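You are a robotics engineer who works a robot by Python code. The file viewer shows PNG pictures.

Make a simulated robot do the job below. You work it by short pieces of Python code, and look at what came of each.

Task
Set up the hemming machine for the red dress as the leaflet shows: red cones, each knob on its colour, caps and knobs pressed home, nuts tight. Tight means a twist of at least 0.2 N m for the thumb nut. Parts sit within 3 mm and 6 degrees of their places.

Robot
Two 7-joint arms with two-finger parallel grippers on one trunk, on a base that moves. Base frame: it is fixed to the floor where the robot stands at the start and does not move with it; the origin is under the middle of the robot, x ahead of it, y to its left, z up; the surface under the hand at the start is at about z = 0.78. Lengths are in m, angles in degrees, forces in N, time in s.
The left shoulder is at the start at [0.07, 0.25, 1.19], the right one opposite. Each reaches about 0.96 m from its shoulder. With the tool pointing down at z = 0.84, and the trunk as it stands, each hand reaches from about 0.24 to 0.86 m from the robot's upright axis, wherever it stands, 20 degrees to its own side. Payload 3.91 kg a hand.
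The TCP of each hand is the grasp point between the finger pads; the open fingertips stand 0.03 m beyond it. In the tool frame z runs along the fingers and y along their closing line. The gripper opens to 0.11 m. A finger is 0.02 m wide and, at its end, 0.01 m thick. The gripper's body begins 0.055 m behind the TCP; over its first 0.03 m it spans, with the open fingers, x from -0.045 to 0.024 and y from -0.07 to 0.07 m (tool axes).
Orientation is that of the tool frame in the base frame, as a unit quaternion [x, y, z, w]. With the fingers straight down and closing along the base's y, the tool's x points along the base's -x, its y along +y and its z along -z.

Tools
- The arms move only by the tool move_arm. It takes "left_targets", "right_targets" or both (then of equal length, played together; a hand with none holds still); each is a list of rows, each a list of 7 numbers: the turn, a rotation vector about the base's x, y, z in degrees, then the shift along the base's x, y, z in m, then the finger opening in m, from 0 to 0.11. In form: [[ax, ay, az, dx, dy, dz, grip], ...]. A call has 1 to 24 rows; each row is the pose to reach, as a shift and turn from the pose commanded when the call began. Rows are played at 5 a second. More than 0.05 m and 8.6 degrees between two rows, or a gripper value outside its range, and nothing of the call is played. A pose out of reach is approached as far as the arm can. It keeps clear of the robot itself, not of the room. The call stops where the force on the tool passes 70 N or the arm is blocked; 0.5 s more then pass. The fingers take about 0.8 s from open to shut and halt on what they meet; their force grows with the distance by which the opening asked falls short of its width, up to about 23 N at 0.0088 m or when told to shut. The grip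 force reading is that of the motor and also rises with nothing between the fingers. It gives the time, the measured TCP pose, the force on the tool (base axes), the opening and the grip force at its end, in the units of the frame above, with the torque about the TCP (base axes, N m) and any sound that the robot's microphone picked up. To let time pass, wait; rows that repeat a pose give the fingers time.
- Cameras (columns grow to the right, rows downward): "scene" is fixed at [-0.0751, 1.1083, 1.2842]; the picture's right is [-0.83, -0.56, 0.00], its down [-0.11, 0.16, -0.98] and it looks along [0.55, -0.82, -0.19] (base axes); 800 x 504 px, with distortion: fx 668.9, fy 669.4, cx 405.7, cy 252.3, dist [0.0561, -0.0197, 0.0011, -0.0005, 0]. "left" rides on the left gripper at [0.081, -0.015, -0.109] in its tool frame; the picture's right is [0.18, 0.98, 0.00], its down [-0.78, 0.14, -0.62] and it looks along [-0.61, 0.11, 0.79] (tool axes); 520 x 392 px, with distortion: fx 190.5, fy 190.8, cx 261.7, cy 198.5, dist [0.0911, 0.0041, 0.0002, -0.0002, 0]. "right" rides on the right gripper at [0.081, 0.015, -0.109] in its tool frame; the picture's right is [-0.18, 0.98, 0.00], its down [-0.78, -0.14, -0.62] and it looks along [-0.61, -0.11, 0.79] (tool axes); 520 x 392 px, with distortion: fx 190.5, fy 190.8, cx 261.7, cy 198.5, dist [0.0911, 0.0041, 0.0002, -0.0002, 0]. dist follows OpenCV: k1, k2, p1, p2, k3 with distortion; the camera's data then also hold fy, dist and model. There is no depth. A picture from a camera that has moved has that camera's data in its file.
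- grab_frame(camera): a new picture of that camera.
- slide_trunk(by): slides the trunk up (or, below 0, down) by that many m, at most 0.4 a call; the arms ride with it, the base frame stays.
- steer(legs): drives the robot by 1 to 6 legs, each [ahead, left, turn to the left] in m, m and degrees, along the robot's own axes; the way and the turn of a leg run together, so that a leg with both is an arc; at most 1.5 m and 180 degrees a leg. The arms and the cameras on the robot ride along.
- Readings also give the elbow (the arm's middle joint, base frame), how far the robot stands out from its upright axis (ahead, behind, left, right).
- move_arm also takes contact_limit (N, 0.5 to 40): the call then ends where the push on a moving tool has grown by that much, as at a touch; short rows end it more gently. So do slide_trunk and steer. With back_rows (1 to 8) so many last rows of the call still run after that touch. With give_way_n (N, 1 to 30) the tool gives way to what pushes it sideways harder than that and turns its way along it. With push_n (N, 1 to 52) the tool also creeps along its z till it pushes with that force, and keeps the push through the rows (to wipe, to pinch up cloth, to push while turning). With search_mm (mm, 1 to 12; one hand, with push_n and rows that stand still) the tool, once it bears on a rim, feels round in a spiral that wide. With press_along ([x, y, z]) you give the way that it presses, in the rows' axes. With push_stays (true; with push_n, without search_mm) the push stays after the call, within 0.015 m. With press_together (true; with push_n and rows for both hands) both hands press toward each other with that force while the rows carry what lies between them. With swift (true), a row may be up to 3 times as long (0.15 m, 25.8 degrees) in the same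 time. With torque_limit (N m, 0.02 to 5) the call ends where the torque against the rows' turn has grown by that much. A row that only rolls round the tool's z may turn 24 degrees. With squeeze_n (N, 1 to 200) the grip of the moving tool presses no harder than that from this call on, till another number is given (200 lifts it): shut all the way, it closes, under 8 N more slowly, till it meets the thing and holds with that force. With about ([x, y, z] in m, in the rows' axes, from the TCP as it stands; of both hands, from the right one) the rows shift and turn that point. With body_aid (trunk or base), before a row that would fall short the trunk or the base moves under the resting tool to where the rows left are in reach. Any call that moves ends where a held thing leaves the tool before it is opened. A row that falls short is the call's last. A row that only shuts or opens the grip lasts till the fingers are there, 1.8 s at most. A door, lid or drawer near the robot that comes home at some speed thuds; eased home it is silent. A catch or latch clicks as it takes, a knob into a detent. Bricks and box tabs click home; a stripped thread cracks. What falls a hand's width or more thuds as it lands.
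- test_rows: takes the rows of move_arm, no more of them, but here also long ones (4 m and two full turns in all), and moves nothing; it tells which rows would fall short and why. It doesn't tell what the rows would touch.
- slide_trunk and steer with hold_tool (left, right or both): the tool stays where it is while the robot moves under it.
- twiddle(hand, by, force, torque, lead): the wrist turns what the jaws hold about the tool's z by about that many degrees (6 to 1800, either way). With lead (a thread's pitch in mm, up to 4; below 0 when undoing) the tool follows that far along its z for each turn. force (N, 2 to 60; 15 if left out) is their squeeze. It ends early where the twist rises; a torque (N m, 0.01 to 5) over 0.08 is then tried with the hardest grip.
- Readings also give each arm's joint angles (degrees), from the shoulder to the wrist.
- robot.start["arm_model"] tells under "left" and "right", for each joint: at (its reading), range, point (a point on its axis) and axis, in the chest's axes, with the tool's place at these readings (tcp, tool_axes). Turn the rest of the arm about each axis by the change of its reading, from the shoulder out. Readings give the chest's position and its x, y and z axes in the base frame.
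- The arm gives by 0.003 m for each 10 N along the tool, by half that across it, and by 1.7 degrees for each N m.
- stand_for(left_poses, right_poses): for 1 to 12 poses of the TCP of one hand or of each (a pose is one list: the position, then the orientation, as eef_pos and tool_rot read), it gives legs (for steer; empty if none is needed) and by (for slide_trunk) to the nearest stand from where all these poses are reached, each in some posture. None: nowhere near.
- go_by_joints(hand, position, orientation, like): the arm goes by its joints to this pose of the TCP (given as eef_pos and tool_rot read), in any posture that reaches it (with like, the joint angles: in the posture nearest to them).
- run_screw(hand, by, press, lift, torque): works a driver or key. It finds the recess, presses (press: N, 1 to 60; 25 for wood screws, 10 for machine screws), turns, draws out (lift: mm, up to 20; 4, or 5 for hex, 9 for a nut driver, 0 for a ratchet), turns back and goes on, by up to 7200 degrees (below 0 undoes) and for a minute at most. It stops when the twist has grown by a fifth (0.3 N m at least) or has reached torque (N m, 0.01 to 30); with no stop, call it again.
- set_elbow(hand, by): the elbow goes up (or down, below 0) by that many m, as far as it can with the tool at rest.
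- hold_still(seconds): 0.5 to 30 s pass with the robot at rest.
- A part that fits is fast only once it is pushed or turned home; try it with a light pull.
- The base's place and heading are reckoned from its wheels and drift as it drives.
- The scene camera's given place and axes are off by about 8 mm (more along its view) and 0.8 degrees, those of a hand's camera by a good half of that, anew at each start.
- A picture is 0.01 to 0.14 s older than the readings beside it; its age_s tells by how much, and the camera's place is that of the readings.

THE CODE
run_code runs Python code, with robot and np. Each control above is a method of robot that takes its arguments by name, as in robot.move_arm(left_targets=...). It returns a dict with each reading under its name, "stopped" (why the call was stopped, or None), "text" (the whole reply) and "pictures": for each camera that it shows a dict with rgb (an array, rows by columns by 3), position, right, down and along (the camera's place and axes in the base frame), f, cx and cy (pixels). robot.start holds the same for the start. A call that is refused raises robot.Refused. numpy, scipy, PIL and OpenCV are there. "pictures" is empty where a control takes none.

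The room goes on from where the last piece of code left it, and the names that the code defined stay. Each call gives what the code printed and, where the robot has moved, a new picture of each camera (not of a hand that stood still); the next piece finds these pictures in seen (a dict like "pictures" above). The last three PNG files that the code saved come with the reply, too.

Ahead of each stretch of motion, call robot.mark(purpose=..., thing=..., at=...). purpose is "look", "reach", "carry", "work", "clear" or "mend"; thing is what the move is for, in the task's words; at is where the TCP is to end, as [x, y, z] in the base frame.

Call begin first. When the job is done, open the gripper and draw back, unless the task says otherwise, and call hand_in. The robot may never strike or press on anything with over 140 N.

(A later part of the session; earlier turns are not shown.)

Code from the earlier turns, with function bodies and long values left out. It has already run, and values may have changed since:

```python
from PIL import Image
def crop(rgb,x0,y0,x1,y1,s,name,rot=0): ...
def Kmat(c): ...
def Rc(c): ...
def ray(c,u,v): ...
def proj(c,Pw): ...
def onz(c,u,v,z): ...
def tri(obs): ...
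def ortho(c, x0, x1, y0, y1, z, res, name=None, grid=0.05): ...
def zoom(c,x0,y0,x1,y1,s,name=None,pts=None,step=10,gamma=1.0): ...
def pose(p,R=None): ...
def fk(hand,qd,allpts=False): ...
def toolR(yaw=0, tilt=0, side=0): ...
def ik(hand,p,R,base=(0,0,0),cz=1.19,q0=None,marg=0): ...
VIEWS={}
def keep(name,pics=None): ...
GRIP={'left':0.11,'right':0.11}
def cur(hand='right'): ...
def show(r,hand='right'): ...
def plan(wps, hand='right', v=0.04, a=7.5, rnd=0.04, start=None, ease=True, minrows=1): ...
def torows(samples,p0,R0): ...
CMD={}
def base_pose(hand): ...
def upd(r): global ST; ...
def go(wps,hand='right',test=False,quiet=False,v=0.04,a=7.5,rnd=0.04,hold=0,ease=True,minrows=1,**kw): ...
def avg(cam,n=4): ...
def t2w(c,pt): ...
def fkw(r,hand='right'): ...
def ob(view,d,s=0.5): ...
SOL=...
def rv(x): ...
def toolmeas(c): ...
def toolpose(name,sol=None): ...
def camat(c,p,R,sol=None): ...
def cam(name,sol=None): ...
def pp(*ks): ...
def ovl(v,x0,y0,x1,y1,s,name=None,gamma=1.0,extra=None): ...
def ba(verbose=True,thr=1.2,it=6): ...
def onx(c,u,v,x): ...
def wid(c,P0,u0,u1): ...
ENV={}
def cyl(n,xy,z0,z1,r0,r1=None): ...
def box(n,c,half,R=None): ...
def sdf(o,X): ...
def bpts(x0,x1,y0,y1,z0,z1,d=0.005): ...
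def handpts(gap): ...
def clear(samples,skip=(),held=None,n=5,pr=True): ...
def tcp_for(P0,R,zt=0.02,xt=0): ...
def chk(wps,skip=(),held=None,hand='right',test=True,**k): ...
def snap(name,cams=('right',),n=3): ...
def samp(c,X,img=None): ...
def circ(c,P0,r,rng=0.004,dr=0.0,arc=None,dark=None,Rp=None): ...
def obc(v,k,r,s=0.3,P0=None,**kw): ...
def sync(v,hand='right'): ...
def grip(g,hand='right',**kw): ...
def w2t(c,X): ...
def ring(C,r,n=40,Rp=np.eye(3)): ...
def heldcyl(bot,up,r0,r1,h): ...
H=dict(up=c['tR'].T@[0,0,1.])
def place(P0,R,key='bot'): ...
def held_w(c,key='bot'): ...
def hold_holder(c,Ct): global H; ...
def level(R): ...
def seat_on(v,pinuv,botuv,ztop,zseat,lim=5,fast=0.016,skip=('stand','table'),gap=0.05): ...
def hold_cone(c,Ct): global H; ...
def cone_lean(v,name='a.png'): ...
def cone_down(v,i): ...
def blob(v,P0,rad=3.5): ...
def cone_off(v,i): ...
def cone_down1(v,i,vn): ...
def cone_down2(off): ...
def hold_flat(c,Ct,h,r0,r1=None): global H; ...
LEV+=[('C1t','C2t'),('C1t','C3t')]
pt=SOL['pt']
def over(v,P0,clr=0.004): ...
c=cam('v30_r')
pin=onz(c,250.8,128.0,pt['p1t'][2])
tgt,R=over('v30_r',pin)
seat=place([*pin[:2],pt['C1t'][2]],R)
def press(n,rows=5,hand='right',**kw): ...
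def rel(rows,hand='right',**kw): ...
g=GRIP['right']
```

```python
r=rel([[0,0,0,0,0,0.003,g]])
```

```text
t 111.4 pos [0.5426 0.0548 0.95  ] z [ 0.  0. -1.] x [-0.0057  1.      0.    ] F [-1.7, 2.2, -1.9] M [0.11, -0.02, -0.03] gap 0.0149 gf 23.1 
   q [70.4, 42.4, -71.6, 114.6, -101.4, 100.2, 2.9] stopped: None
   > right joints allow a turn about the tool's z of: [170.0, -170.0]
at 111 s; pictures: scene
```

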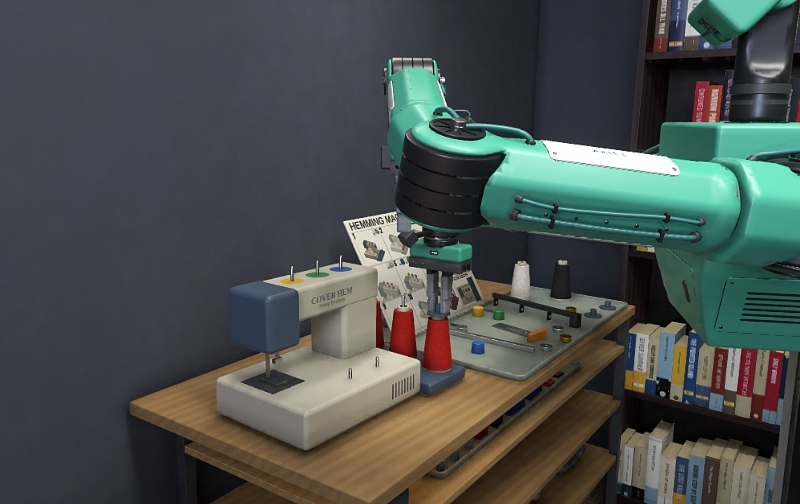

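```python
snap('v33',('scene',))
Image.fromarray(np.hstack([zoom(cam('v32_s'),415,285,465,330,12,gamma=0.7),zoom(cam('v33_s'),415,285,465,330,12,gamma=0.7)])).save('c.png')
cyl('CAP1',pt['p1t'],0.9136,0.9175,0.0225); cyl('CAPh1',pt['p1t'],0.9136,0.932,0.008)
p0,R0=cur()
robot.mark(purpose="clear",thing="first cap",at=list(p0+[0,0,0.04]))
grip(0.03); snap('v34',('right',),1); sync('v34_r')
R=toolR(-88,0); pg=np.r_[pt['cap2'][:2],0.8175]
w=[(p0+[0,0,0.04],R0,0.03,0.025),([0.52,-0.08,0.985],R0),([0.44,-0.48,0.92],R,0.032),(pg+[0,0,0.035],R,0.032)]
o=clear(plan(w,start=(*base_pose('right'),0.03),rnd=0.04)+[(pg,R,0.03)],skip=('table','stand','cap2','CAP1','C1')); assert o[0][0]>5
robot.mark(purpose="reach",thing="second cap",at=list(pg))
r=go(w,rnd=0.04)
snap('v35',('right',))
obc('v35_r','cap2',0.0034,dark=True,rng=0.005); obc('v35_r','nut2',0.0033,dark=True,rng=0.005); ba(False); pt=SOL['pt']; pp('cap2'); print(SOL['view']['v35_r']*1000)
ovl('v35_r',140,80,400,240,5,'a.png',gamma=0.8)
```

```text
t 112.0 pos [0.5428 0.0542 0.9502] z [-0.0014  0.0014 -1.    ] x [-0.0028  1.      0.0014] F [0.0, -0.8, 0.7] M [-0.01, -0.02, -0.01] gap 0.0297 gf 0.2 
   q [70.4, 42.5, -71.5, 114.5, -101.3, 100.2, 2.8] stopped: None
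   > right joints allow a turn about the tool's z of: [170.0, -170.0]
clear [(6.3, 'caph2', 'fing', 19), (6.6, 'CAPh1', 'fing', 0), (11.0, 'pin1', 'fing', 0), (16.6, 'nut2', 'fing', 19), (44.7, 'C2', 'fing', 0)]
t 116.3 pos [ 0.4294 -0.5425  0.8527] z [-0.0043  0.0014 -1.    ] x [-0.0268  0.9996  0.0015] F [-0.4, 0.7, 0.3] M [0.03, 0.01, 0.0] gap 0.0315 gf 0.0 
   q [61.7, 124.0, -101.5, 114.5, -89.3, 51.7, -78.6] stopped: None
   > right joints allow a turn about the tool's z of: [250.0, -90.0]
v35_r cap2 [ 0.43   -0.5432  0.8006] r 3.4 sc 5.7 [258.8 159. ]
v35_r nut2 [ 0.4837 -0.5299  0.7977] r 3.3 sc 6.1 [317.5 134.4]
cap2 [ 0.4304 -0.5426  0.8008] [0.5 0.4 0.7]
[ 0.5478  0.555   0.2347  0.0749 -0.1093 -0.0137]
at 116 s; pictures: scene, right, c.png, a.png
```

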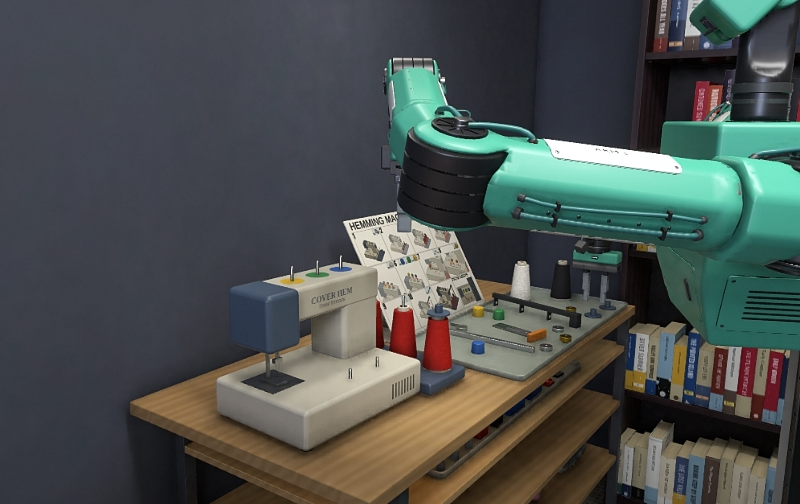

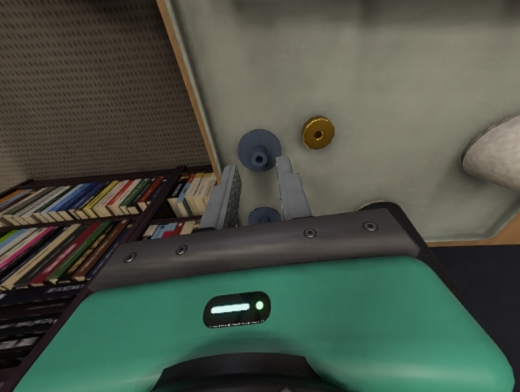

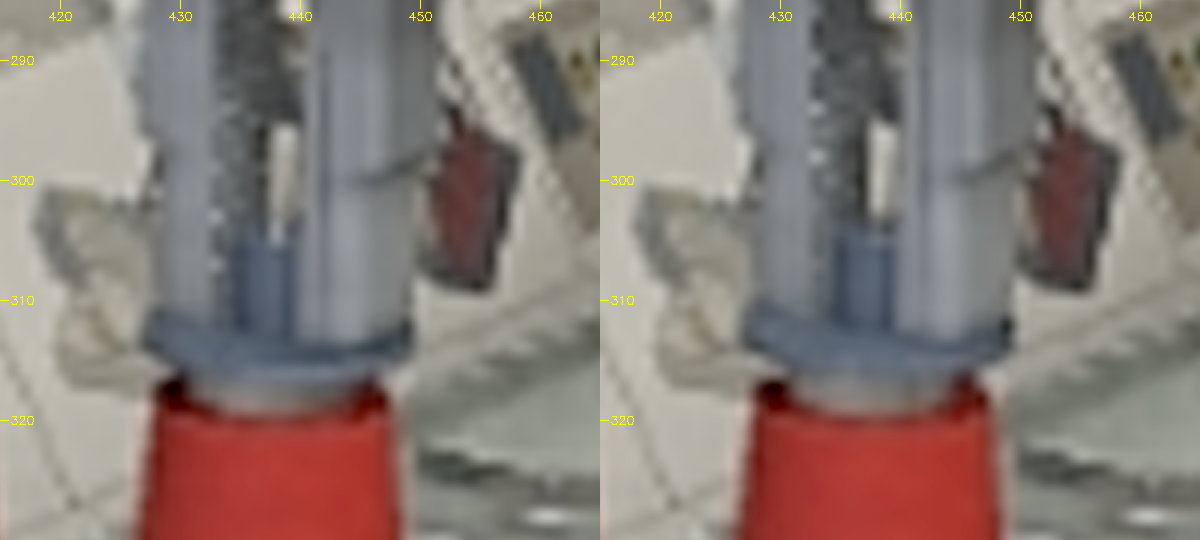

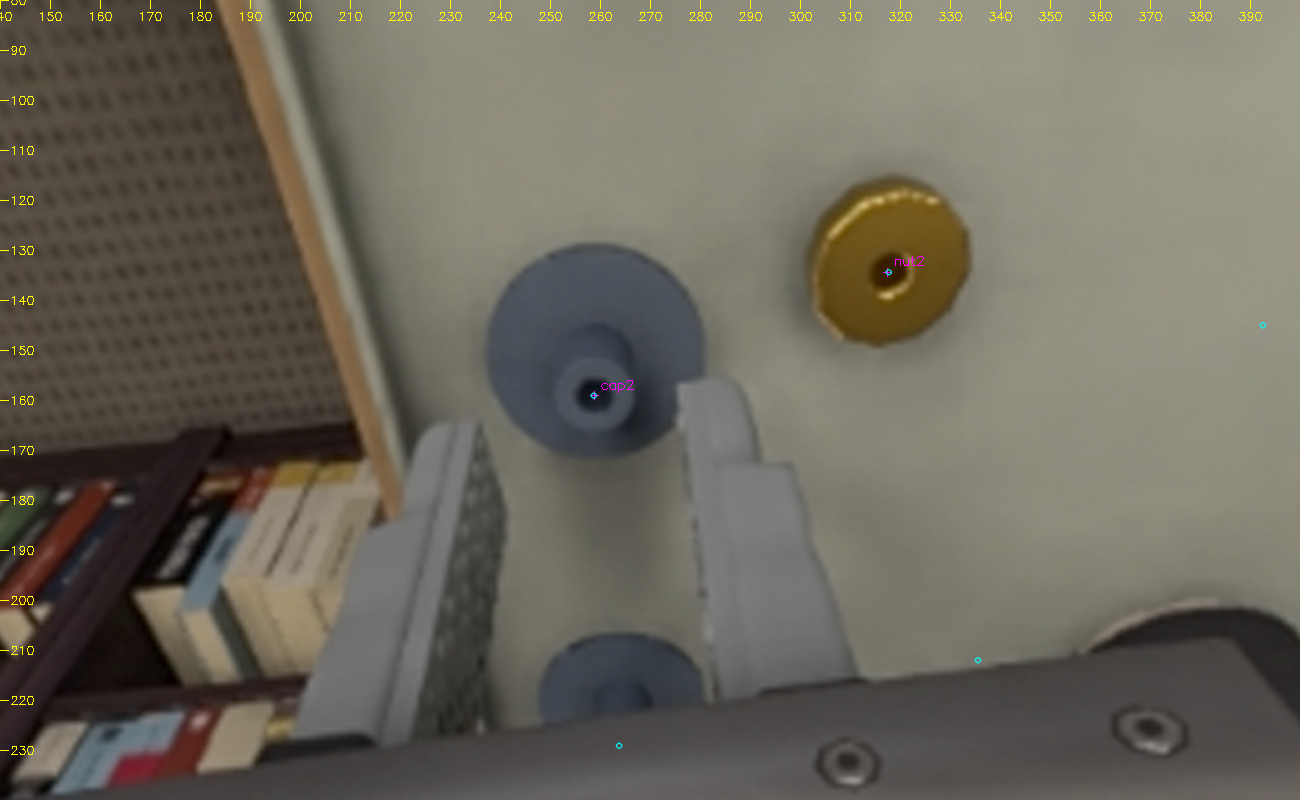

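```python
snap('v35',('scene',),8)
Image.fromarray(np.hstack([zoom(cam(v),422,295,455,325,14,gamma=0.7) for v in('v32_s','v33_s','v35_s')])).save('a.png')
for v in('v30_s','v31_s','v32_s','v33_s','v35_s'):
    im=VIEWS[v]['rgb'].astype(float); print(v,np.round(im[312:322,436:440].mean(1)[:,0]),np.round((im[312:322,436:440,2]-im[312:322,436:440,0]).mean(1)))
```

```text
v30_s [110.  95.  80. 156. 204. 184. 184. 199. 148. 147.] [  -8.   -8.  -12.  -20.  -26.  -28.  -31.  -49.  -83. -112.]
v31_s [ 46.  44.  49.  52.  75.  88. 102. 114.  98. 132.] [  24.   24.   24.   24.   20.    6.  -10.  -32.  -65. -100.]
v32_s [ 46.  44.  50.  52.  78.  82.  94. 106.  98. 132.] [  22.   23.   24.   25.   20.    8.   -9.  -31.  -66. -100.]
v33_s [ 41.  51.  61.  68.  72.  87.  98. 110. 100. 132.] [  24.   26.   26.   24.   14.    1.  -12.  -32.  -66. -100.]
v35_s [ 47.  68.  84.  85.  66.  85. 100. 111. 100. 133.] [  29.   31.   31.   28.   16.    1.  -12.  -32.  -66. -100.]
at 116 s; pictures: a.png
```

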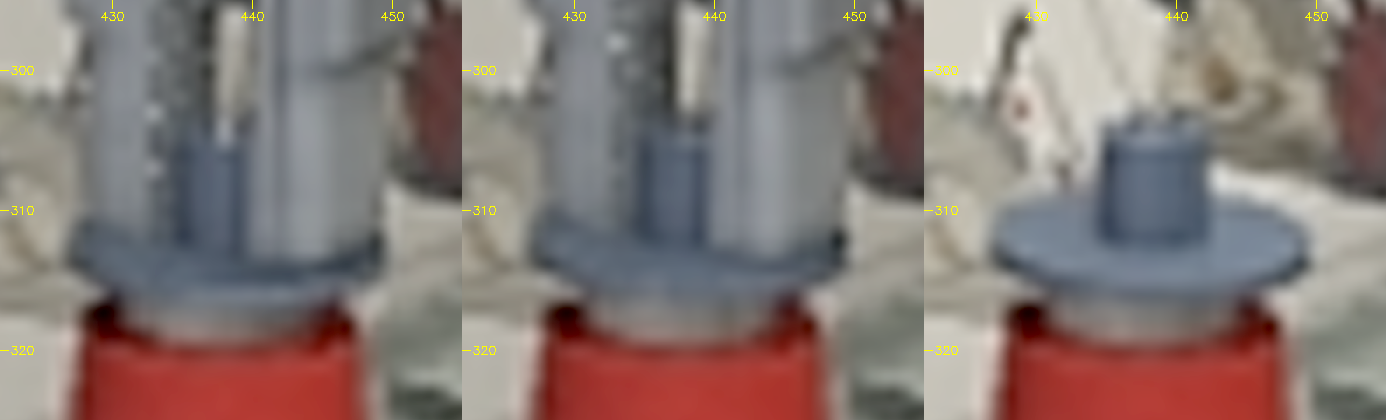

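```python
def cap_pick(v,k,vn,others,yaw):
    global pt
    sync(v); R=toolR(yaw,0); pg=np.r_[pt[k][:2],pt[k][2]+0.0172]
    go([(pg+[0,0,0.02],R,0.03),(pg,R,0.028)],v=0.015,quiet=True)
    r=grip(0.004); assert 0.0135<r['right_finger_gap']<0.0165
    snap(vn,('right',))
    for o,rad in others: obc(vn+'_r',o,rad,dark=True)
    ba(False); pt=SOL['pt']; c=cam(vn+'_r')
    Ct=circ(c,pt[k],0.0034,dark=True); Cf=circ(c,pt[k]-[0,0,0.0159],0.0223,dr=1); print(Ct,Cf)
    hold_flat(c,(Ct[0]+np.r_[Cf[0][:2],Ct[0][2]])/2,0.0178,0.0225,0.01); ENV.pop(k); ENV.pop('caph'+k[-1]); sync(vn+'_r')
def cap_carry(i,via,vn,name):
    p0,R0=base_pose('right'); R=level(toolR(-92,0)); P_=pt['p%st'%i]; hov=place(P_+[0,-0.032,0.009],R)
    w=[(p0+[0,0,0.07],R0,None,0.03),([*via,hov[2]-0.01],R),([P_[0]-0.015,-0.06,hov[2]+0.004],R),(hov,R)]
    o=clear(plan(w,start=(p0,R0,0.015),rnd=0.05)+[(place([*P_[:2],0.9136],R),R,0.03)],skip=('table','pin%s'%i,'C%s'%i),held=H['pts']); assert o[0][0]>8
    robot.mark(purpose="carry",thing=name,at=list(place([*P_[:2],0.9145],R)))
    go(w,rnd=0.05); snap(vn,('right',)); c=cam(vn+'_r')
    ex=np.vstack([ring(held_w(c)+[0,0,0.002],0.0222),ring(held_w(c,'top'),0.0034,12)])
    ovl(vn+'_r',205,90,305,200,9,'a.png',gamma=0.7,extra=ex); ovl(vn+'_r',80,20,440,220,4,'b.png',gamma=0.8)
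cap_pick('v35_r','cap2','v36',[('nut2',0.0033)],-88)
cap_carry(2,(0.5,-0.36),'v37',"second cap onto the middle spool pin")
```

```text
t 117.9 pos [ 0.432  -0.543   0.8178] z [-0.0013 -0.0043 -1.    ] x [-0.0396  0.9992 -0.0042] F [-0.1, -0.8, 0.2] M [-0.02, 0.02, 0.0] gap 0.0143 gf 21.4 
   q [62.1, 120.3, -106.2, 112.3, -92.2, 47.5, -77.1] stopped: None
   > right joints allow a turn about the tool's z of: [250.0, -90.0]
v36_r nut2 [ 0.4843 -0.5295  0.7976] r 3.3 sc 5.5 [326.1 151.9]
(array([ 0.4316, -0.5425,  0.8008]), 0.0034, np.float64(3.832482030244825)) (array([ 0.4317, -0.5424,  0.7849]), np.float64(0.02219544422423557), np.float64(5.559214074050583))
in hand [ 0.0004 -0.0001  0.0348] [-0.0041 -0.002  -1.    ]
clear [(19.4, 'nut2', 'held', 0), (26.5, 'wheel', 'body', 19), (29.5, 'postB', 'cam', 19), (37.7, 'CAP1', 'fing', 19), (41.6, 'C3', 'fing', 19)]
t 122.2 pos [0.6263 0.0182 0.9796] z [-0.0001 -0.0057 -1.    ] x [ 0.0339  0.9994 -0.0057] F [0.1, -0.1, -0.2] M [-0.02, -0.02, -0.02] gap 0.0143 gf 20.8 
   q [72.8, 46.2, -68.0, 104.5, -99.5, 102.1, -8.7] stopped: None
   > right joints allow a turn about the tool's z of: [180.0, -160.0]
at 122 s; pictures: scene, right, a.png, b.png
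```

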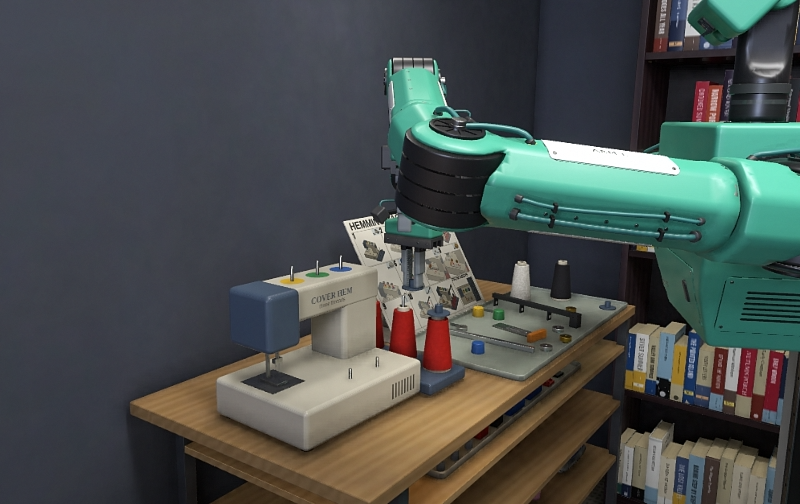

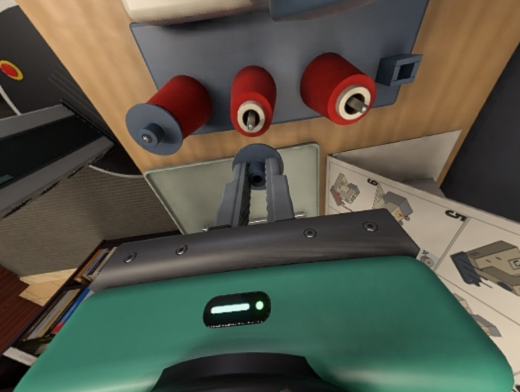

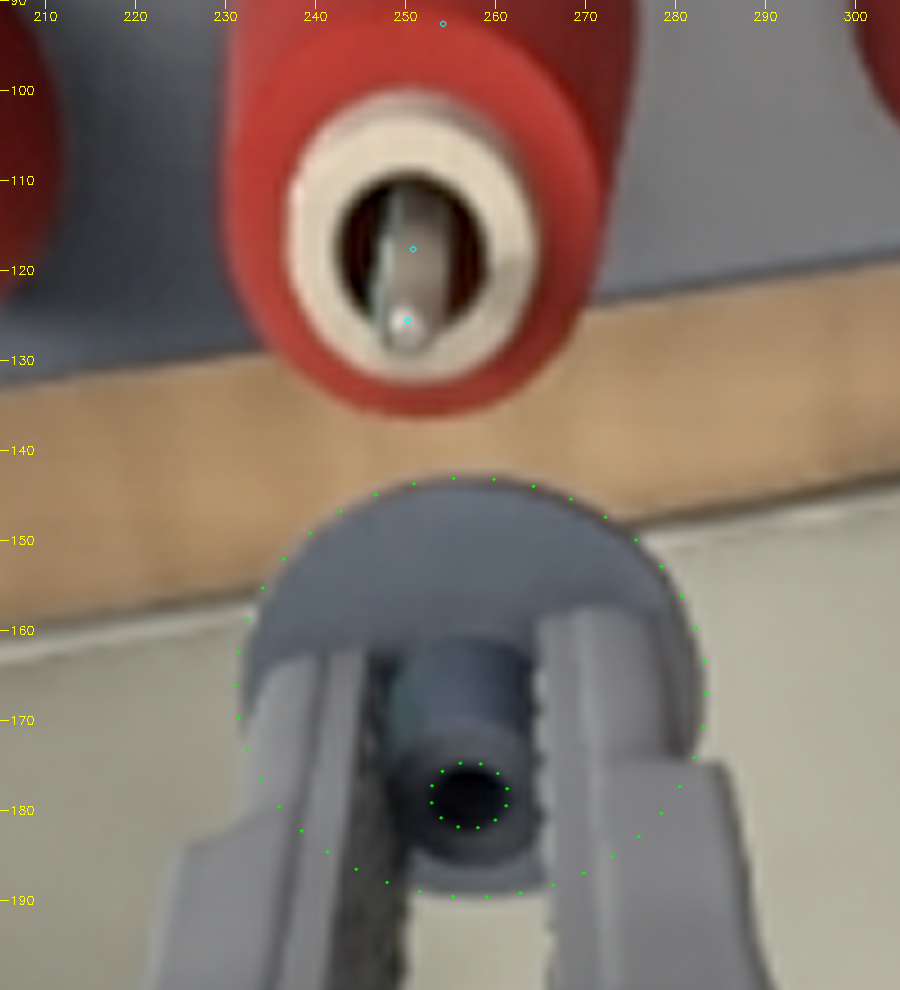

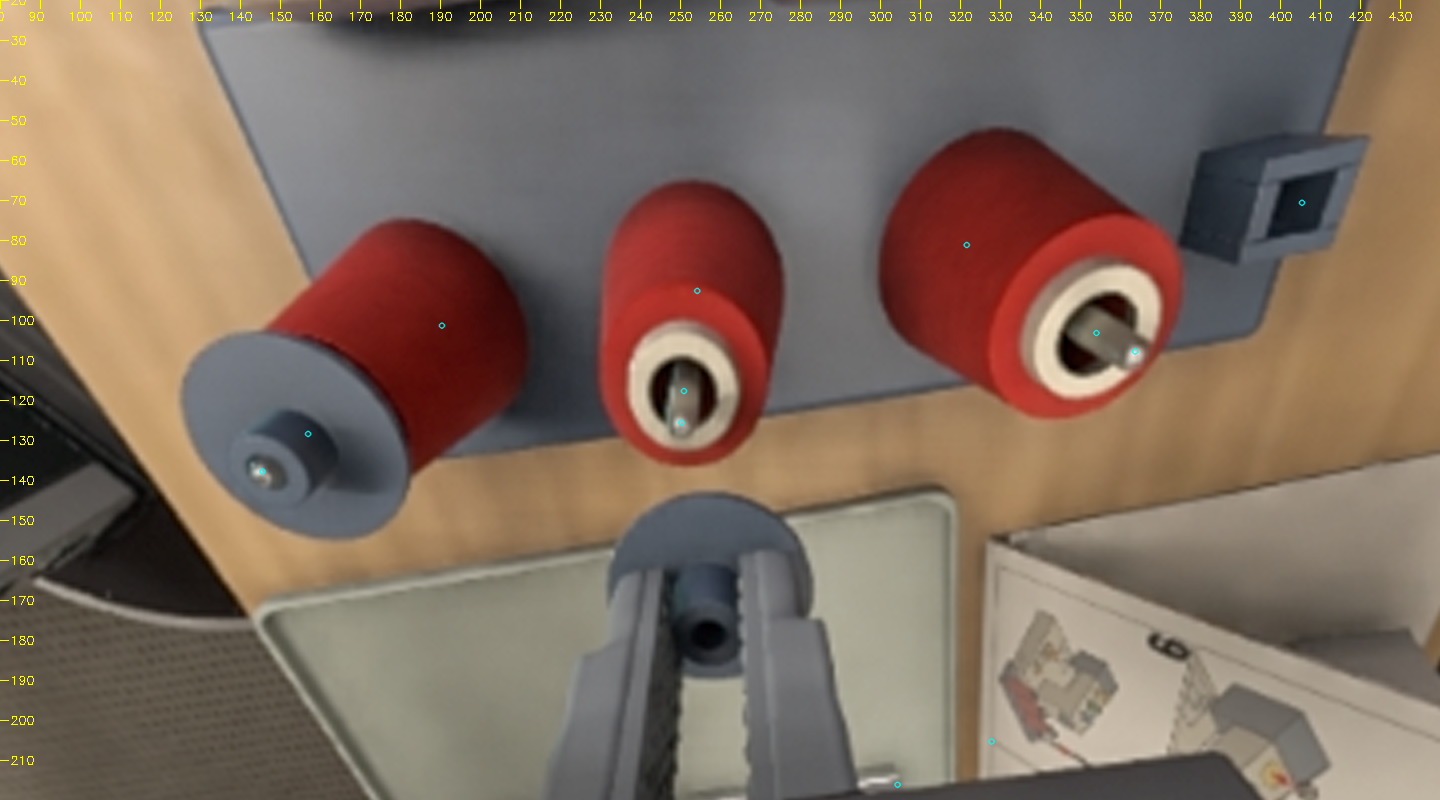

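```python
ob('v37_r',dict(p2t=(249.9,126.0,0.3),p3t=(363.6,108.6,0.4),p1t=(144.8,137.8,0.4),sock=(405.3,71)))
for i in'23': obc('v37_r','C%st'%i,0.0118,dark=False,s=0.4)
ba(False); pt=SOL['pt']; print(SOL['view']['v37_r']*1000)
def cap_on(v,uv,i,name):
    c=cam(v); pin=onz(c,*uv,pt['p%st'%i][2]); print(pin)
    tgt,R=over(v,pin+[0,0.0005,0]); seat=place([pin[0],pin[1]+0.0005,pt['C%st'%i][2]],R); print('seat',seat)
    r=go([(seat+[0,0,-0.001],R)],v=0.0035,ease=False,contact_limit=6)
    if r['right_eef_pos'][2]>seat[2]+0.005: print('NOT ON'); return r
    robot.mark(purpose="work",thing=name,at=list(seat)); return press(20)
r=cap_on('v37_r',(249.9,126.0),2,"press the second cap home")
snap('v38',('scene',),6)
```

```text
v37_r C2t [0.6263 0.0492 0.9137] r 11.8 sc 7.9 [250.5 118.3]
v37_r C3t [0.7129 0.0405 0.9136] r 11.8 sc 9.2 [353.9 103.8]
[ 0.2693  0.0988 -0.4706  0.0398  0.1482  0.6035]
[0.6271 0.0497 0.9352]
shift mm [ 1.1645 32.1861 -5.4835]
seat [0.6272 0.05   0.9486]
t 125.8 pos [0.6268 0.0485 0.951 ] z [-0.0001 -0.0057 -1.    ] x [ 0.0339  0.9994 -0.0057] F [-1.1, -1.0, 3.8] M [-0.05, 0.05, 0.02] gap 0.0142 gf 21.9 
   q [71.3, 41.8, -69.9, 101.1, -102.6, 99.9, -8.1] stopped: stopped in row 8 (right hand): the force on the tool changed by as much as was asked; the commanded pose now lies on the row's line, as far along as the tool got
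   > right joints allow a turn about the tool's z of: [180.0, -160.0]
   > heard: snap
   > stopped in row 8 (right hand): the force on the tool changed by as much as was asked; the commanded pose now lies on the row's line, as far along as the tool got
t 127.2 pos [0.6259 0.0483 0.9503] z [-0.     -0.0028 -1.    ] x [ 0.0311  0.9995 -0.0028] F [-4.8, -2.5, 19.3] M [-0.07, 0.15, 0.03] gap 0.0144 gf 21.8 
   q [71.2, 41.7, -69.9, 100.7, -102.7, 99.7, -8.5] stopped: None
   > right joints allow a turn about the tool's z of: [180.0, -160.0]
at 127 s; pictures: scene, right
```

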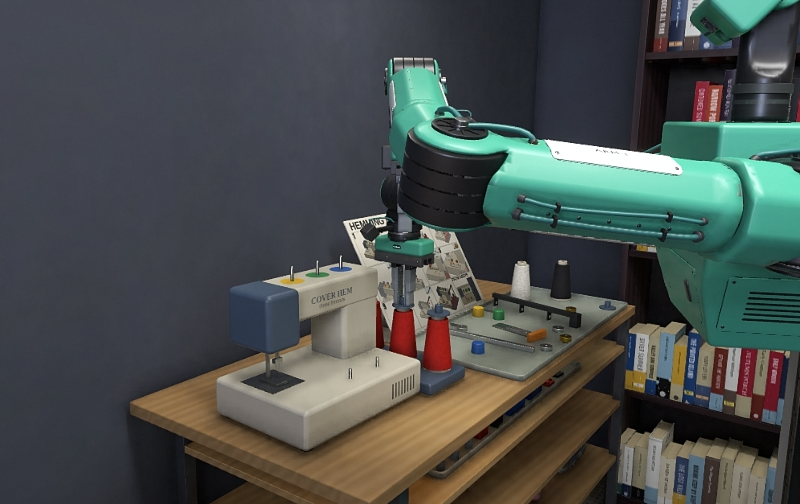

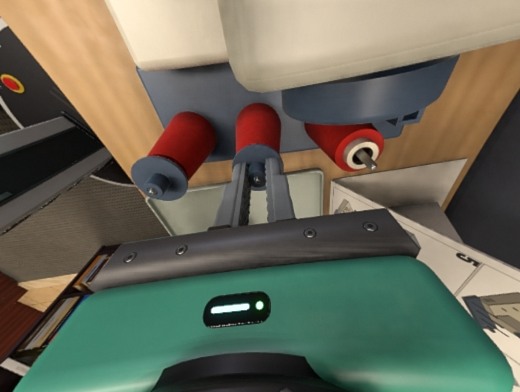

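```python
def unpress(dz,gap):
    g=GRIP['right']; return rel([[0,0,0,0,0,dz*0.55,g],[0,0,0,0,0,dz*0.85,g],[0,0,0,0,0,dz*0.85,gap]])
cyl('CAP2',pt['p2t'],0.9136,0.9175,0.0225); cyl('CAPh2',pt['p2t'],0.9136,0.932,0.008)
p0,R0=cur()
robot.mark(purpose="clear",thing="second cap",at=list(p0+[0,0,0.04]))
unpress(0.008,0.03); snap('v39',('right',),1); sync('v39_r')
R=toolR(-88,0); pg=np.r_[pt['cap3'][:2],0.818]
w=[(p0+[0,0,0.04],R0,0.03,0.025),([0.58,-0.08,0.985],R0),([0.435,-0.56,0.925],R,0.032),(pg+[0,0,0.035],R,0.032)]
o=clear(plan(w,start=(*base_pose('right'),0.03),rnd=0.04)+[(pg,R,0.03)],skip=('table','stand','cap3','CAP2','C2')); assert o[0][0]>5
robot.mark(purpose="reach",thing="third cap",at=list(pg))
r=go(w,rnd=0.04)
snap('v40',('right','scene'),5)
obc('v40_r','cap3',0.0034,dark=True,rng=0.005); ba(False); pt=SOL['pt']; pp('cap3'); print(SOL['view']['v40_r']*1000)
ovl('v40_r',140,20,440,240,4,'a.png',gamma=0.8)
Image.fromarray(np.hstack([zoom(cam(v),388,285,455,325,11,gamma=0.7) for v in('v38_s','v40_s')])).save('b.png')
for v in('v35_s','v38_s','v40_s'):
    im=VIEWS[v]['rgb'].astype(float); print(v,np.round((im[303:313,401:405,2]-im[303:313,401:405,0]).mean(1)))
```

```text
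t 128.0 pos [0.6262 0.0488 0.9503] z [-0.0015 -0.0042 -1.    ] x [ 0.0368  0.9993 -0.0043] F [-0.8, -1.3, 4.9] M [0.03, 0.01, -0.04] gap 0.0301 gf 0.1 
   q [71.2, 41.8, -69.8, 101.0, -102.5, 99.8, -8.0] stopped: None
   > right joints allow a turn about the tool's z of: [180.0, -160.0]
clear [(5.9, 'caph3', 'fing', 22), (6.4, 'CAPh2', 'fing', 0), (9.9, 'pin2', 'fing', 0), (33.0, 'wheel', 'body', 0), (39.8, 'CAP1', 'fing', 0)]
t 132.9 pos [ 0.4207 -0.6355  0.8494] z [ 0.0027  0.0057 -1.    ] x [-0.0311  0.9995  0.0056] F [-0.4, -0.4, -0.1] M [-0.01, -0.03, -0.01] gap 0.0317 gf 0.0 
   q [63.8, 125.2, -104.8, 101.0, -79.5, 51.6, -97.6] stopped: None
   > right joints allow a turn about the tool's z of: [360.0, -70.0]
v40_r cap3 [ 0.4207 -0.6374  0.8008] r 3.4 sc 5.4 [257.2 162.5]
cap3 [ 0.421  -0.6372  0.8008] [0.6 0.8 0.7]
[ 0.2646  0.1218 -0.0854  0.0136 -0.0289  0.0009]
v35_s [  -7.   -8.   -8.  -13.  -21.  -26.  -28.  -36.  -63. -100.]
v38_s [ 21.  21.  22.  25.  22.  12.  -2. -16. -41. -78.]
v40_s [ 28.  29.  31.  31.  25.  13.  -2. -17. -42. -78.]
at 133 s; pictures: scene, right, a.png, b.png
```

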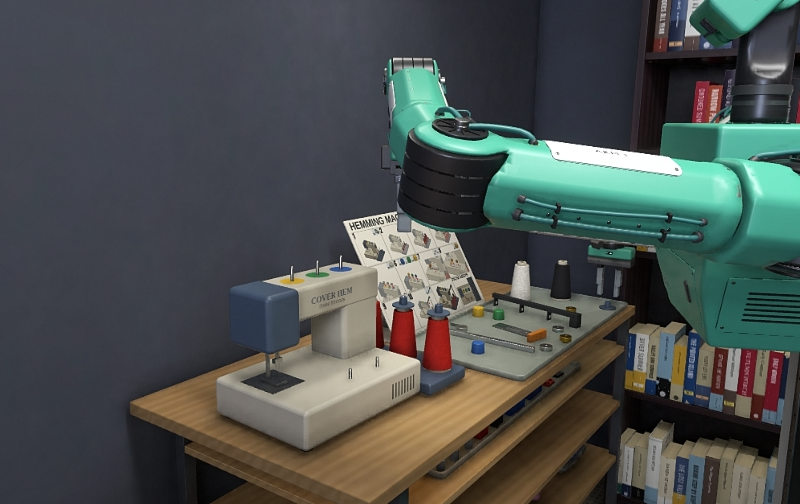

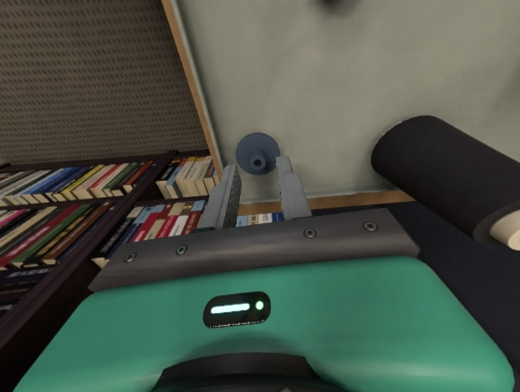

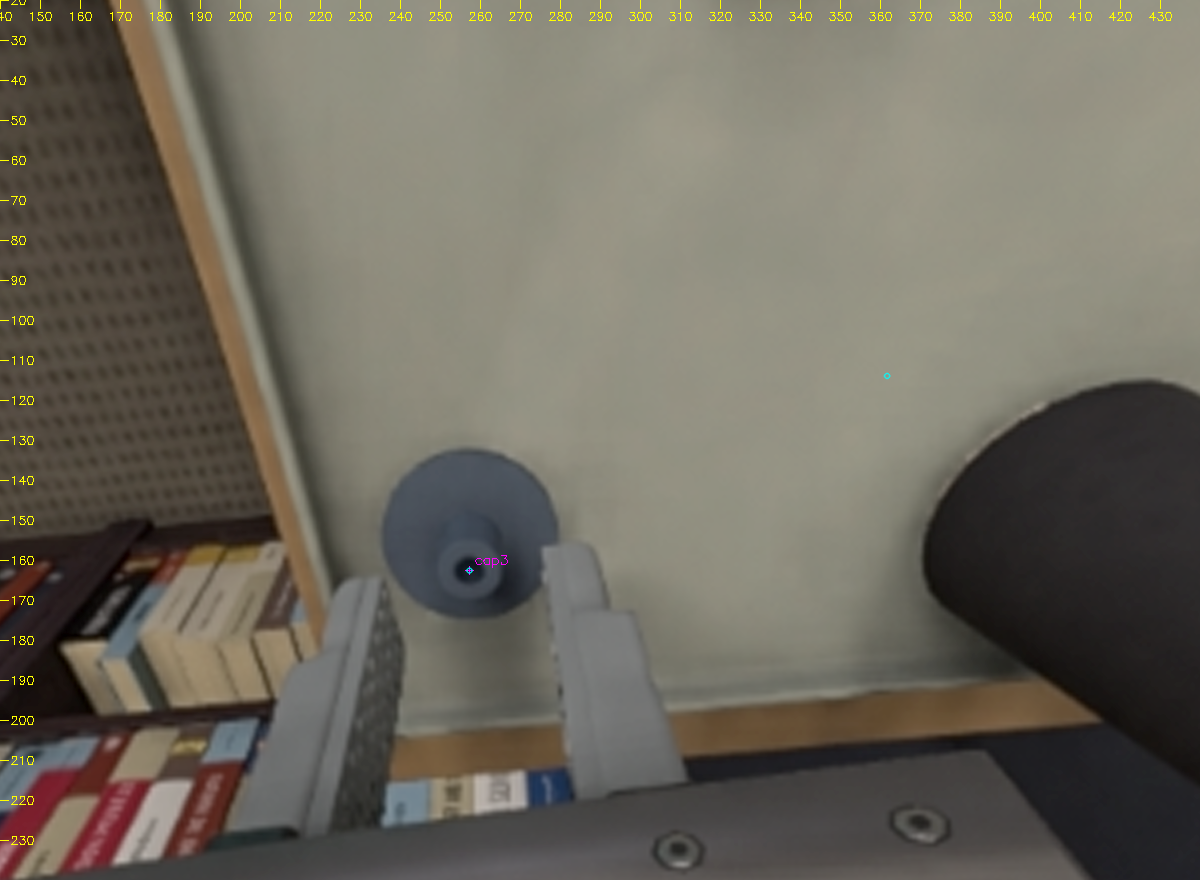

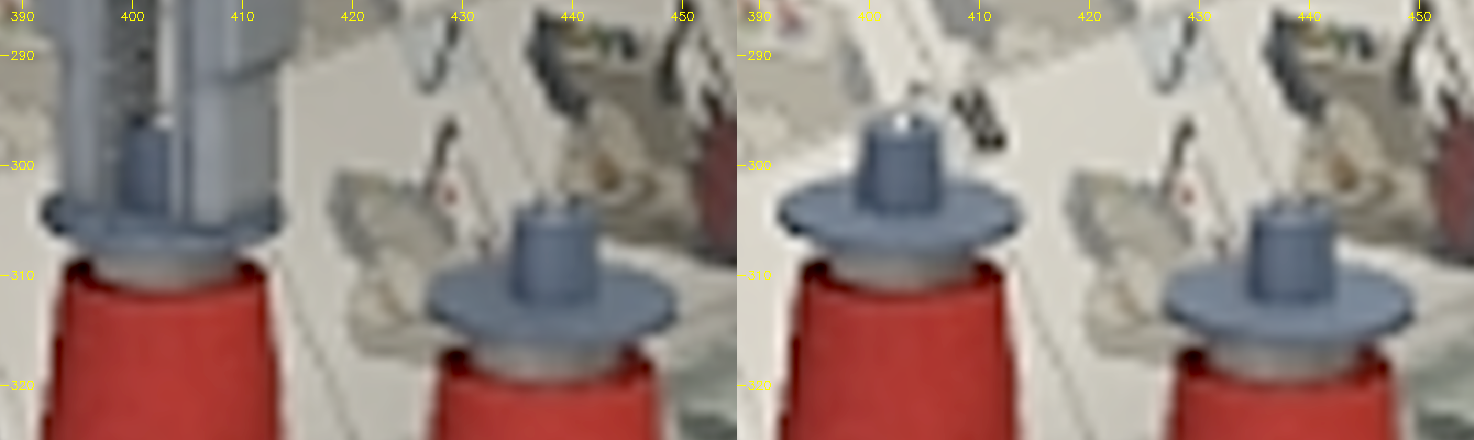

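```python
cap_pick('v40_r','cap3','v41',[],-88)
cap_carry(3,(0.53,-0.40),'v42',"third cap onto the rear spool pin")
```

```text
t 134.6 pos [ 0.4218 -0.6378  0.8184] z [-0.0085  0.0027 -1.    ] x [-0.0396  0.9992  0.003 ] F [0.3, 0.0, 0.1] M [-0.01, 0.05, 0.0] gap 0.0144 gf 23.3 
   q [65.5, 122.2, -109.7, 98.5, -80.3, 48.6, -97.7] stopped: None
   > right joints allow a turn about the tool's z of: [360.0, -70.0]
(array([ 0.421 , -0.6366,  0.8008]), 0.0034, np.float64(3.920375106814461)) (array([ 0.4213, -0.6366,  0.7849]), np.float64(0.022106013855161255), np.float64(5.68439907076106))
in hand [0.0016 0.     0.0356] [ 0.0035 -0.0066 -1.    ]
clear [(31.1, 'wheel', 'body', 22), (37.5, 'CAP2', 'fing', 22), (37.6, 'postB', 'cam', 22), (41.8, 'C2', 'fing', 22), (45.4, 'arm', 'cam', 22)]
t 139.5 pos [0.7143 0.0066 0.9808] z [-0.0029 -0.0028 -1.    ] x [ 0.0424  0.9991 -0.0029] F [0.3, 0.1, 0.5] M [0.0, 0.0, -0.01] gap 0.0144 gf 22.6 
   q [73.0, 42.9, -64.7, 88.3, -103.3, 102.8, -22.2] stopped: None
   > right joints allow a turn about the tool's z of: [200.0, -150.0]
at 139 s; pictures: scene, right, a.png, b.png
```

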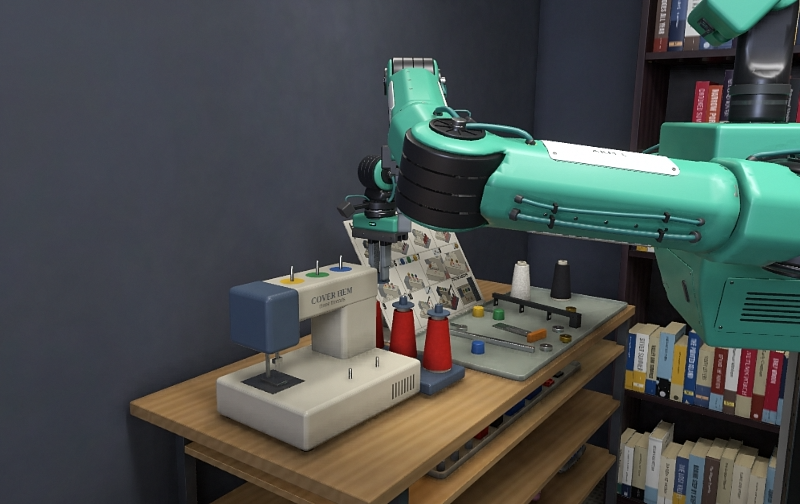

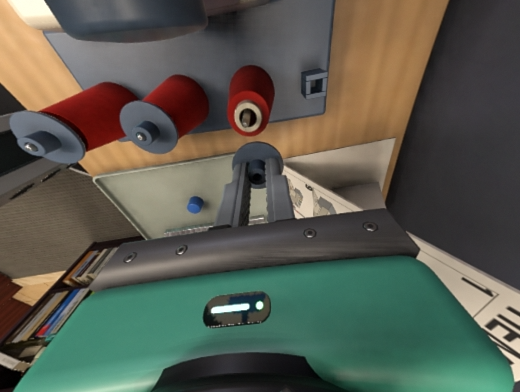

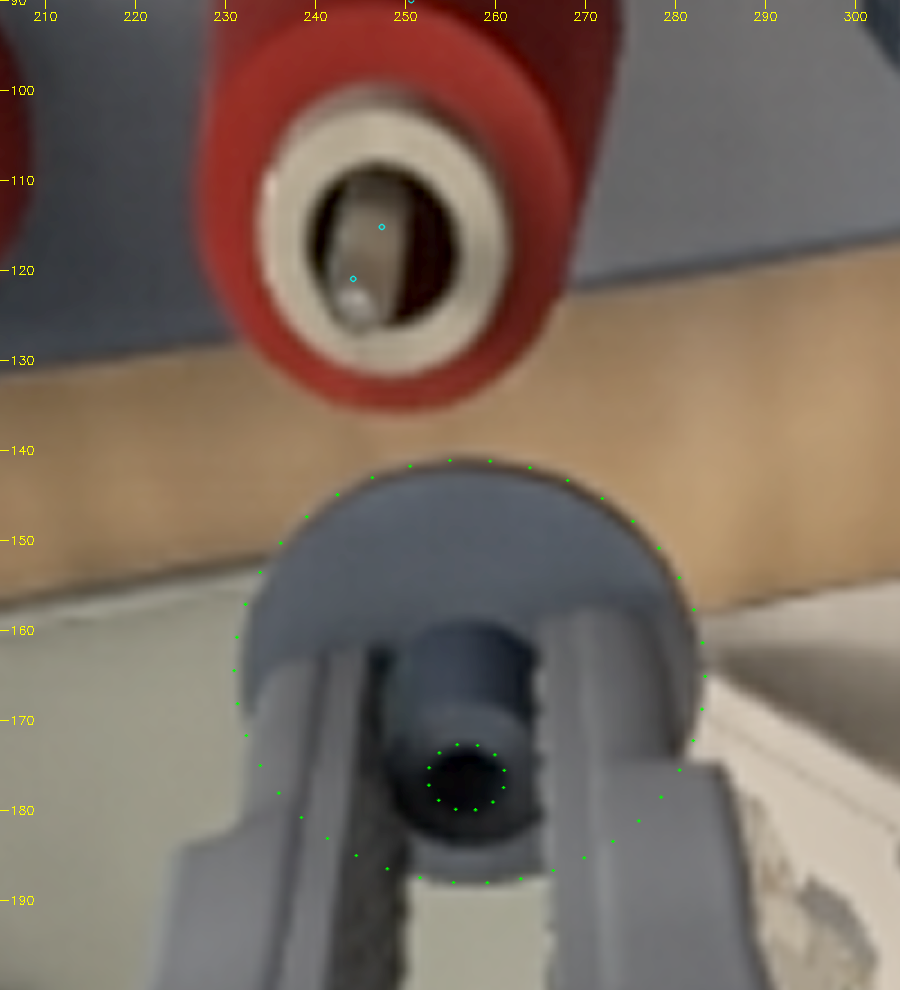

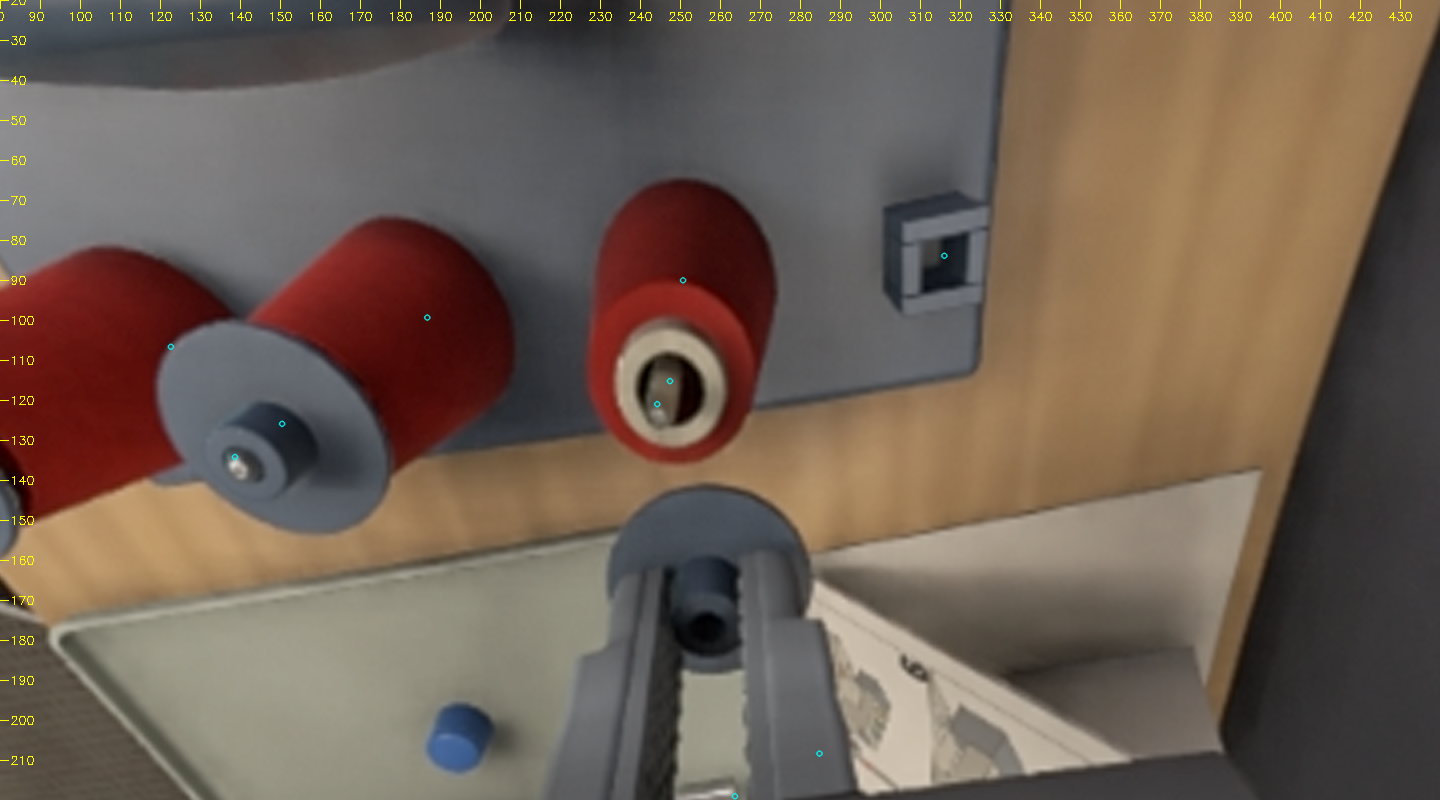

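```python
ob('v42_r',dict(p3t=(244.6,123.4,0.3),p2t=(139.4,136.7,0.4),sock=(316.2,85.7))); 
ba(False); obc('v42_r','C3t',0.0118,dark=False,s=0.4); u=blob('v42_r',pt['p1t'],4); print(u); ob('v42_r',dict(p1t=(*u,0.7))); ba(False); pt=SOL['pt']; print(SOL['view']['v42_r']*1000)
def cap_h(v,i):
    c=cam(v); out=[]
    for z0,rad in((0.9325,0.0078),(0.9165,0.0222)):
        C=circ(c,[*pt['p%st'%i][:2],z0],rad,rng=0.002)[0]; o=c['position']; d=C-o; P_=pt['p%st'%i]; t=((P_-o)[:2]@d[:2])/(d[:2]@d[:2]); out.append(round(float((o+t*d)[2]),4))
    print(v,'cap',i,out)
cap_h('v37_r',1); cap_h('v42_r',1); cap_h('v42_r',2)
r=cap_on('v42_r',(244.6,123.4),3,"press the third cap home")
```

```text
v42_r C3t [0.7125 0.0408 0.9142] r 11.8 sc 7.9 [247.4 117.5]
(27.206840390879478, 146.33159609120523)
[ 0.059   1.336  -0.5208  0.1349  0.0789  0.0835]
v37_r cap 1 [0.9344, 0.9184]
v42_r cap 1 [0.9334, 0.9183]
v42_r cap 2 [0.9343, 0.9185]
[0.7118 0.0425 0.9354]
shift mm [-2.1595 33.5456 -4.9437]
seat [0.712  0.0413 0.95  ]
t 141.9 pos [0.7105 0.0429 0.9736] z [-0.0084  0.0058 -0.9999] x [0.0411 0.9991 0.0055] F [0.2, 0.6, 1.9] M [0.0, -0.04, 0.0] gap 0.0144 gf 23.2 
   q [73.1, 38.8, -65.4, 86.1, -104.0, 102.2, -20.5] stopped: stopped in row 3 (right hand): the force on the tool changed by as much as was asked; the commanded pose now lies on the row's line, as far along as the tool got
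   > right joints allow a turn about the tool's z of: [190.0, -150.0]
   > stopped in row 3 (right hand): the force on the tool changed by as much as was asked; the commanded pose now lies on the row's line, as far along as the tool got
NOT ON
at 142 s; pictures: scene, right
```

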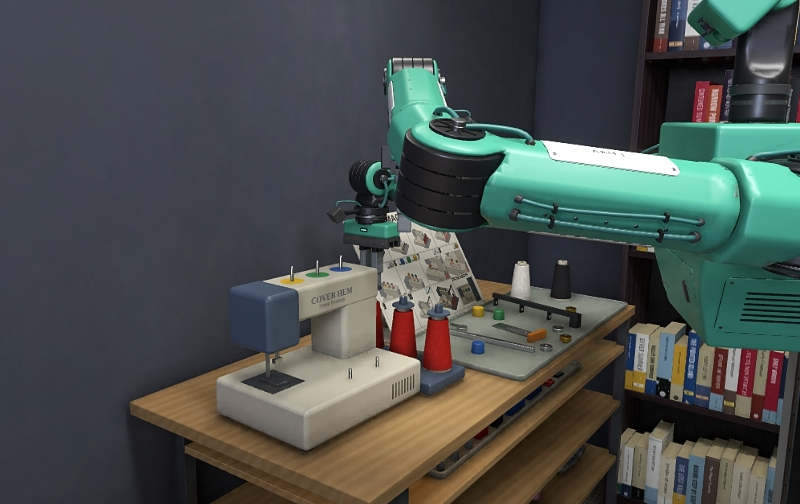

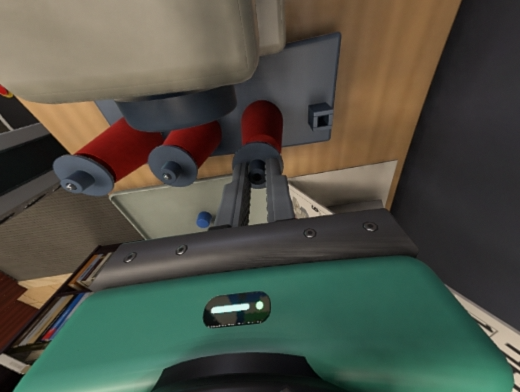

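```python
snap('v43',('right','left'))
ovl('v43_r',40,80,360,220,5,'a.png',gamma=0.8)
u2=blob('v43_r',pt['p2t'],4); u1=blob('v43_r',pt['p1t'],4); print(u1,u2)
```

```text
(68.3171974522293, 186.12738853503186) (165.2540453074434, 176.01779935275079)
at 142 s; pictures: a.png
```

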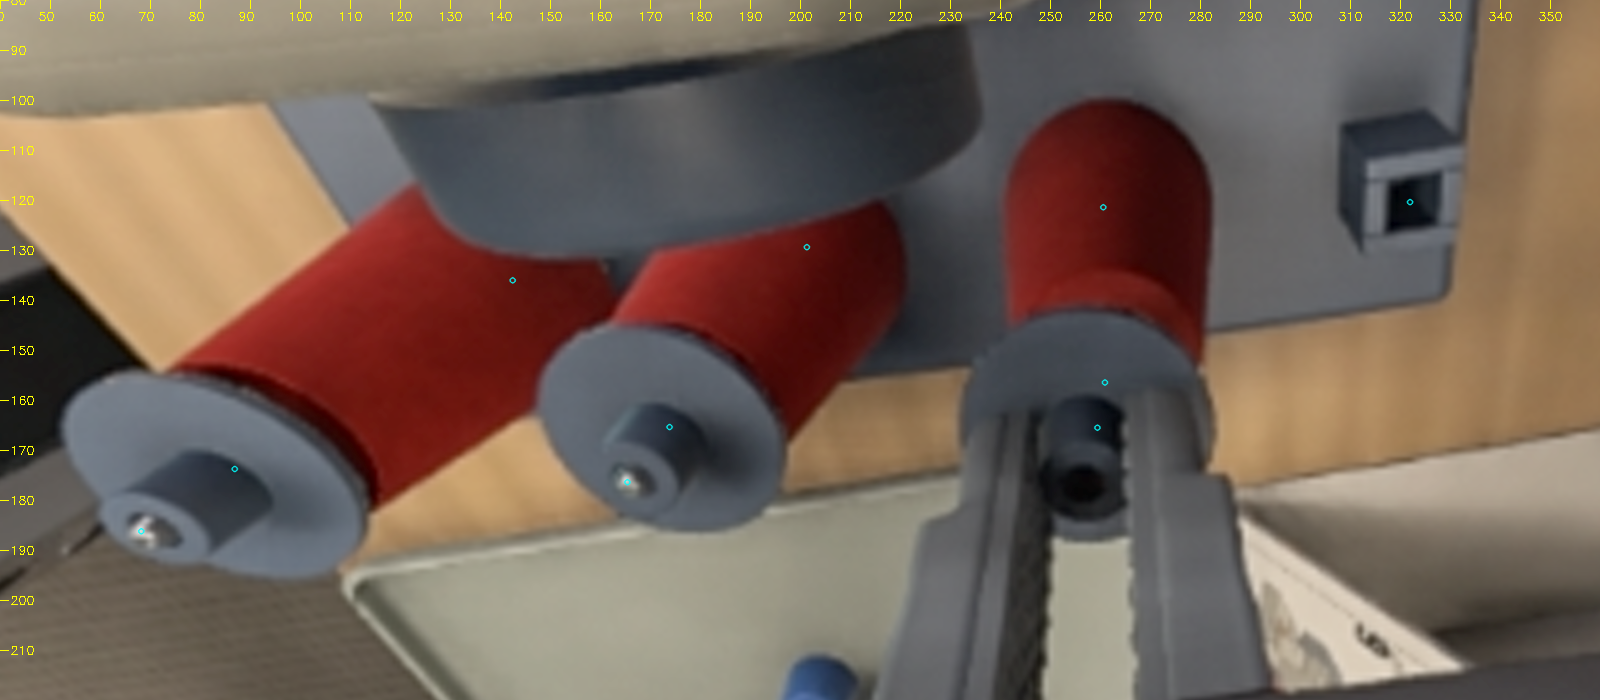

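```python
ob('v43_r',dict(p1t=(*u1,0.6),p2t=(*u2,0.35),sock=(322.3,120.7,0.35))); ba(False); pt=SOL['pt']; c=cam('v43_r'); print(SOL['view']['v43_r']*1000,c['tp'],CMD.get('right'))
print('cap bottom - pin tip mm',(held_w(c)-pt['p3t'])*1000)
for v in ('v42_r','v43_r'):
    c=cam(v); a=circ(c,held_w(c)+[0,0,0.002],0.0222,rng=0.002); b=circ(c,held_w(c,'top'),0.0034,dark=True,rng=0.002); print((a[0]-held_w(c))*1000,(b[0]-held_w(c,'top'))*1000,c['tR']@H['up'])
```

```text
[-0.1126 -0.0494 -0.108   0.2814  0.3491  0.3801] [0.7104 0.0422 0.9733] None
cap bottom - pin tip mm [-1.6312  1.517   2.3604]
[-0.0201  0.0578  2.    ] [ 0.0583 -0.1429  0.    ] [-0.0051  0.0059  1.    ]
[-0.2189 -0.438   2.    ] [-0.2192 -0.3366  0.    ] [ 0.0009 -0.003   1.    ]
at 142 s; pictures: none, as the robot has not moved
```

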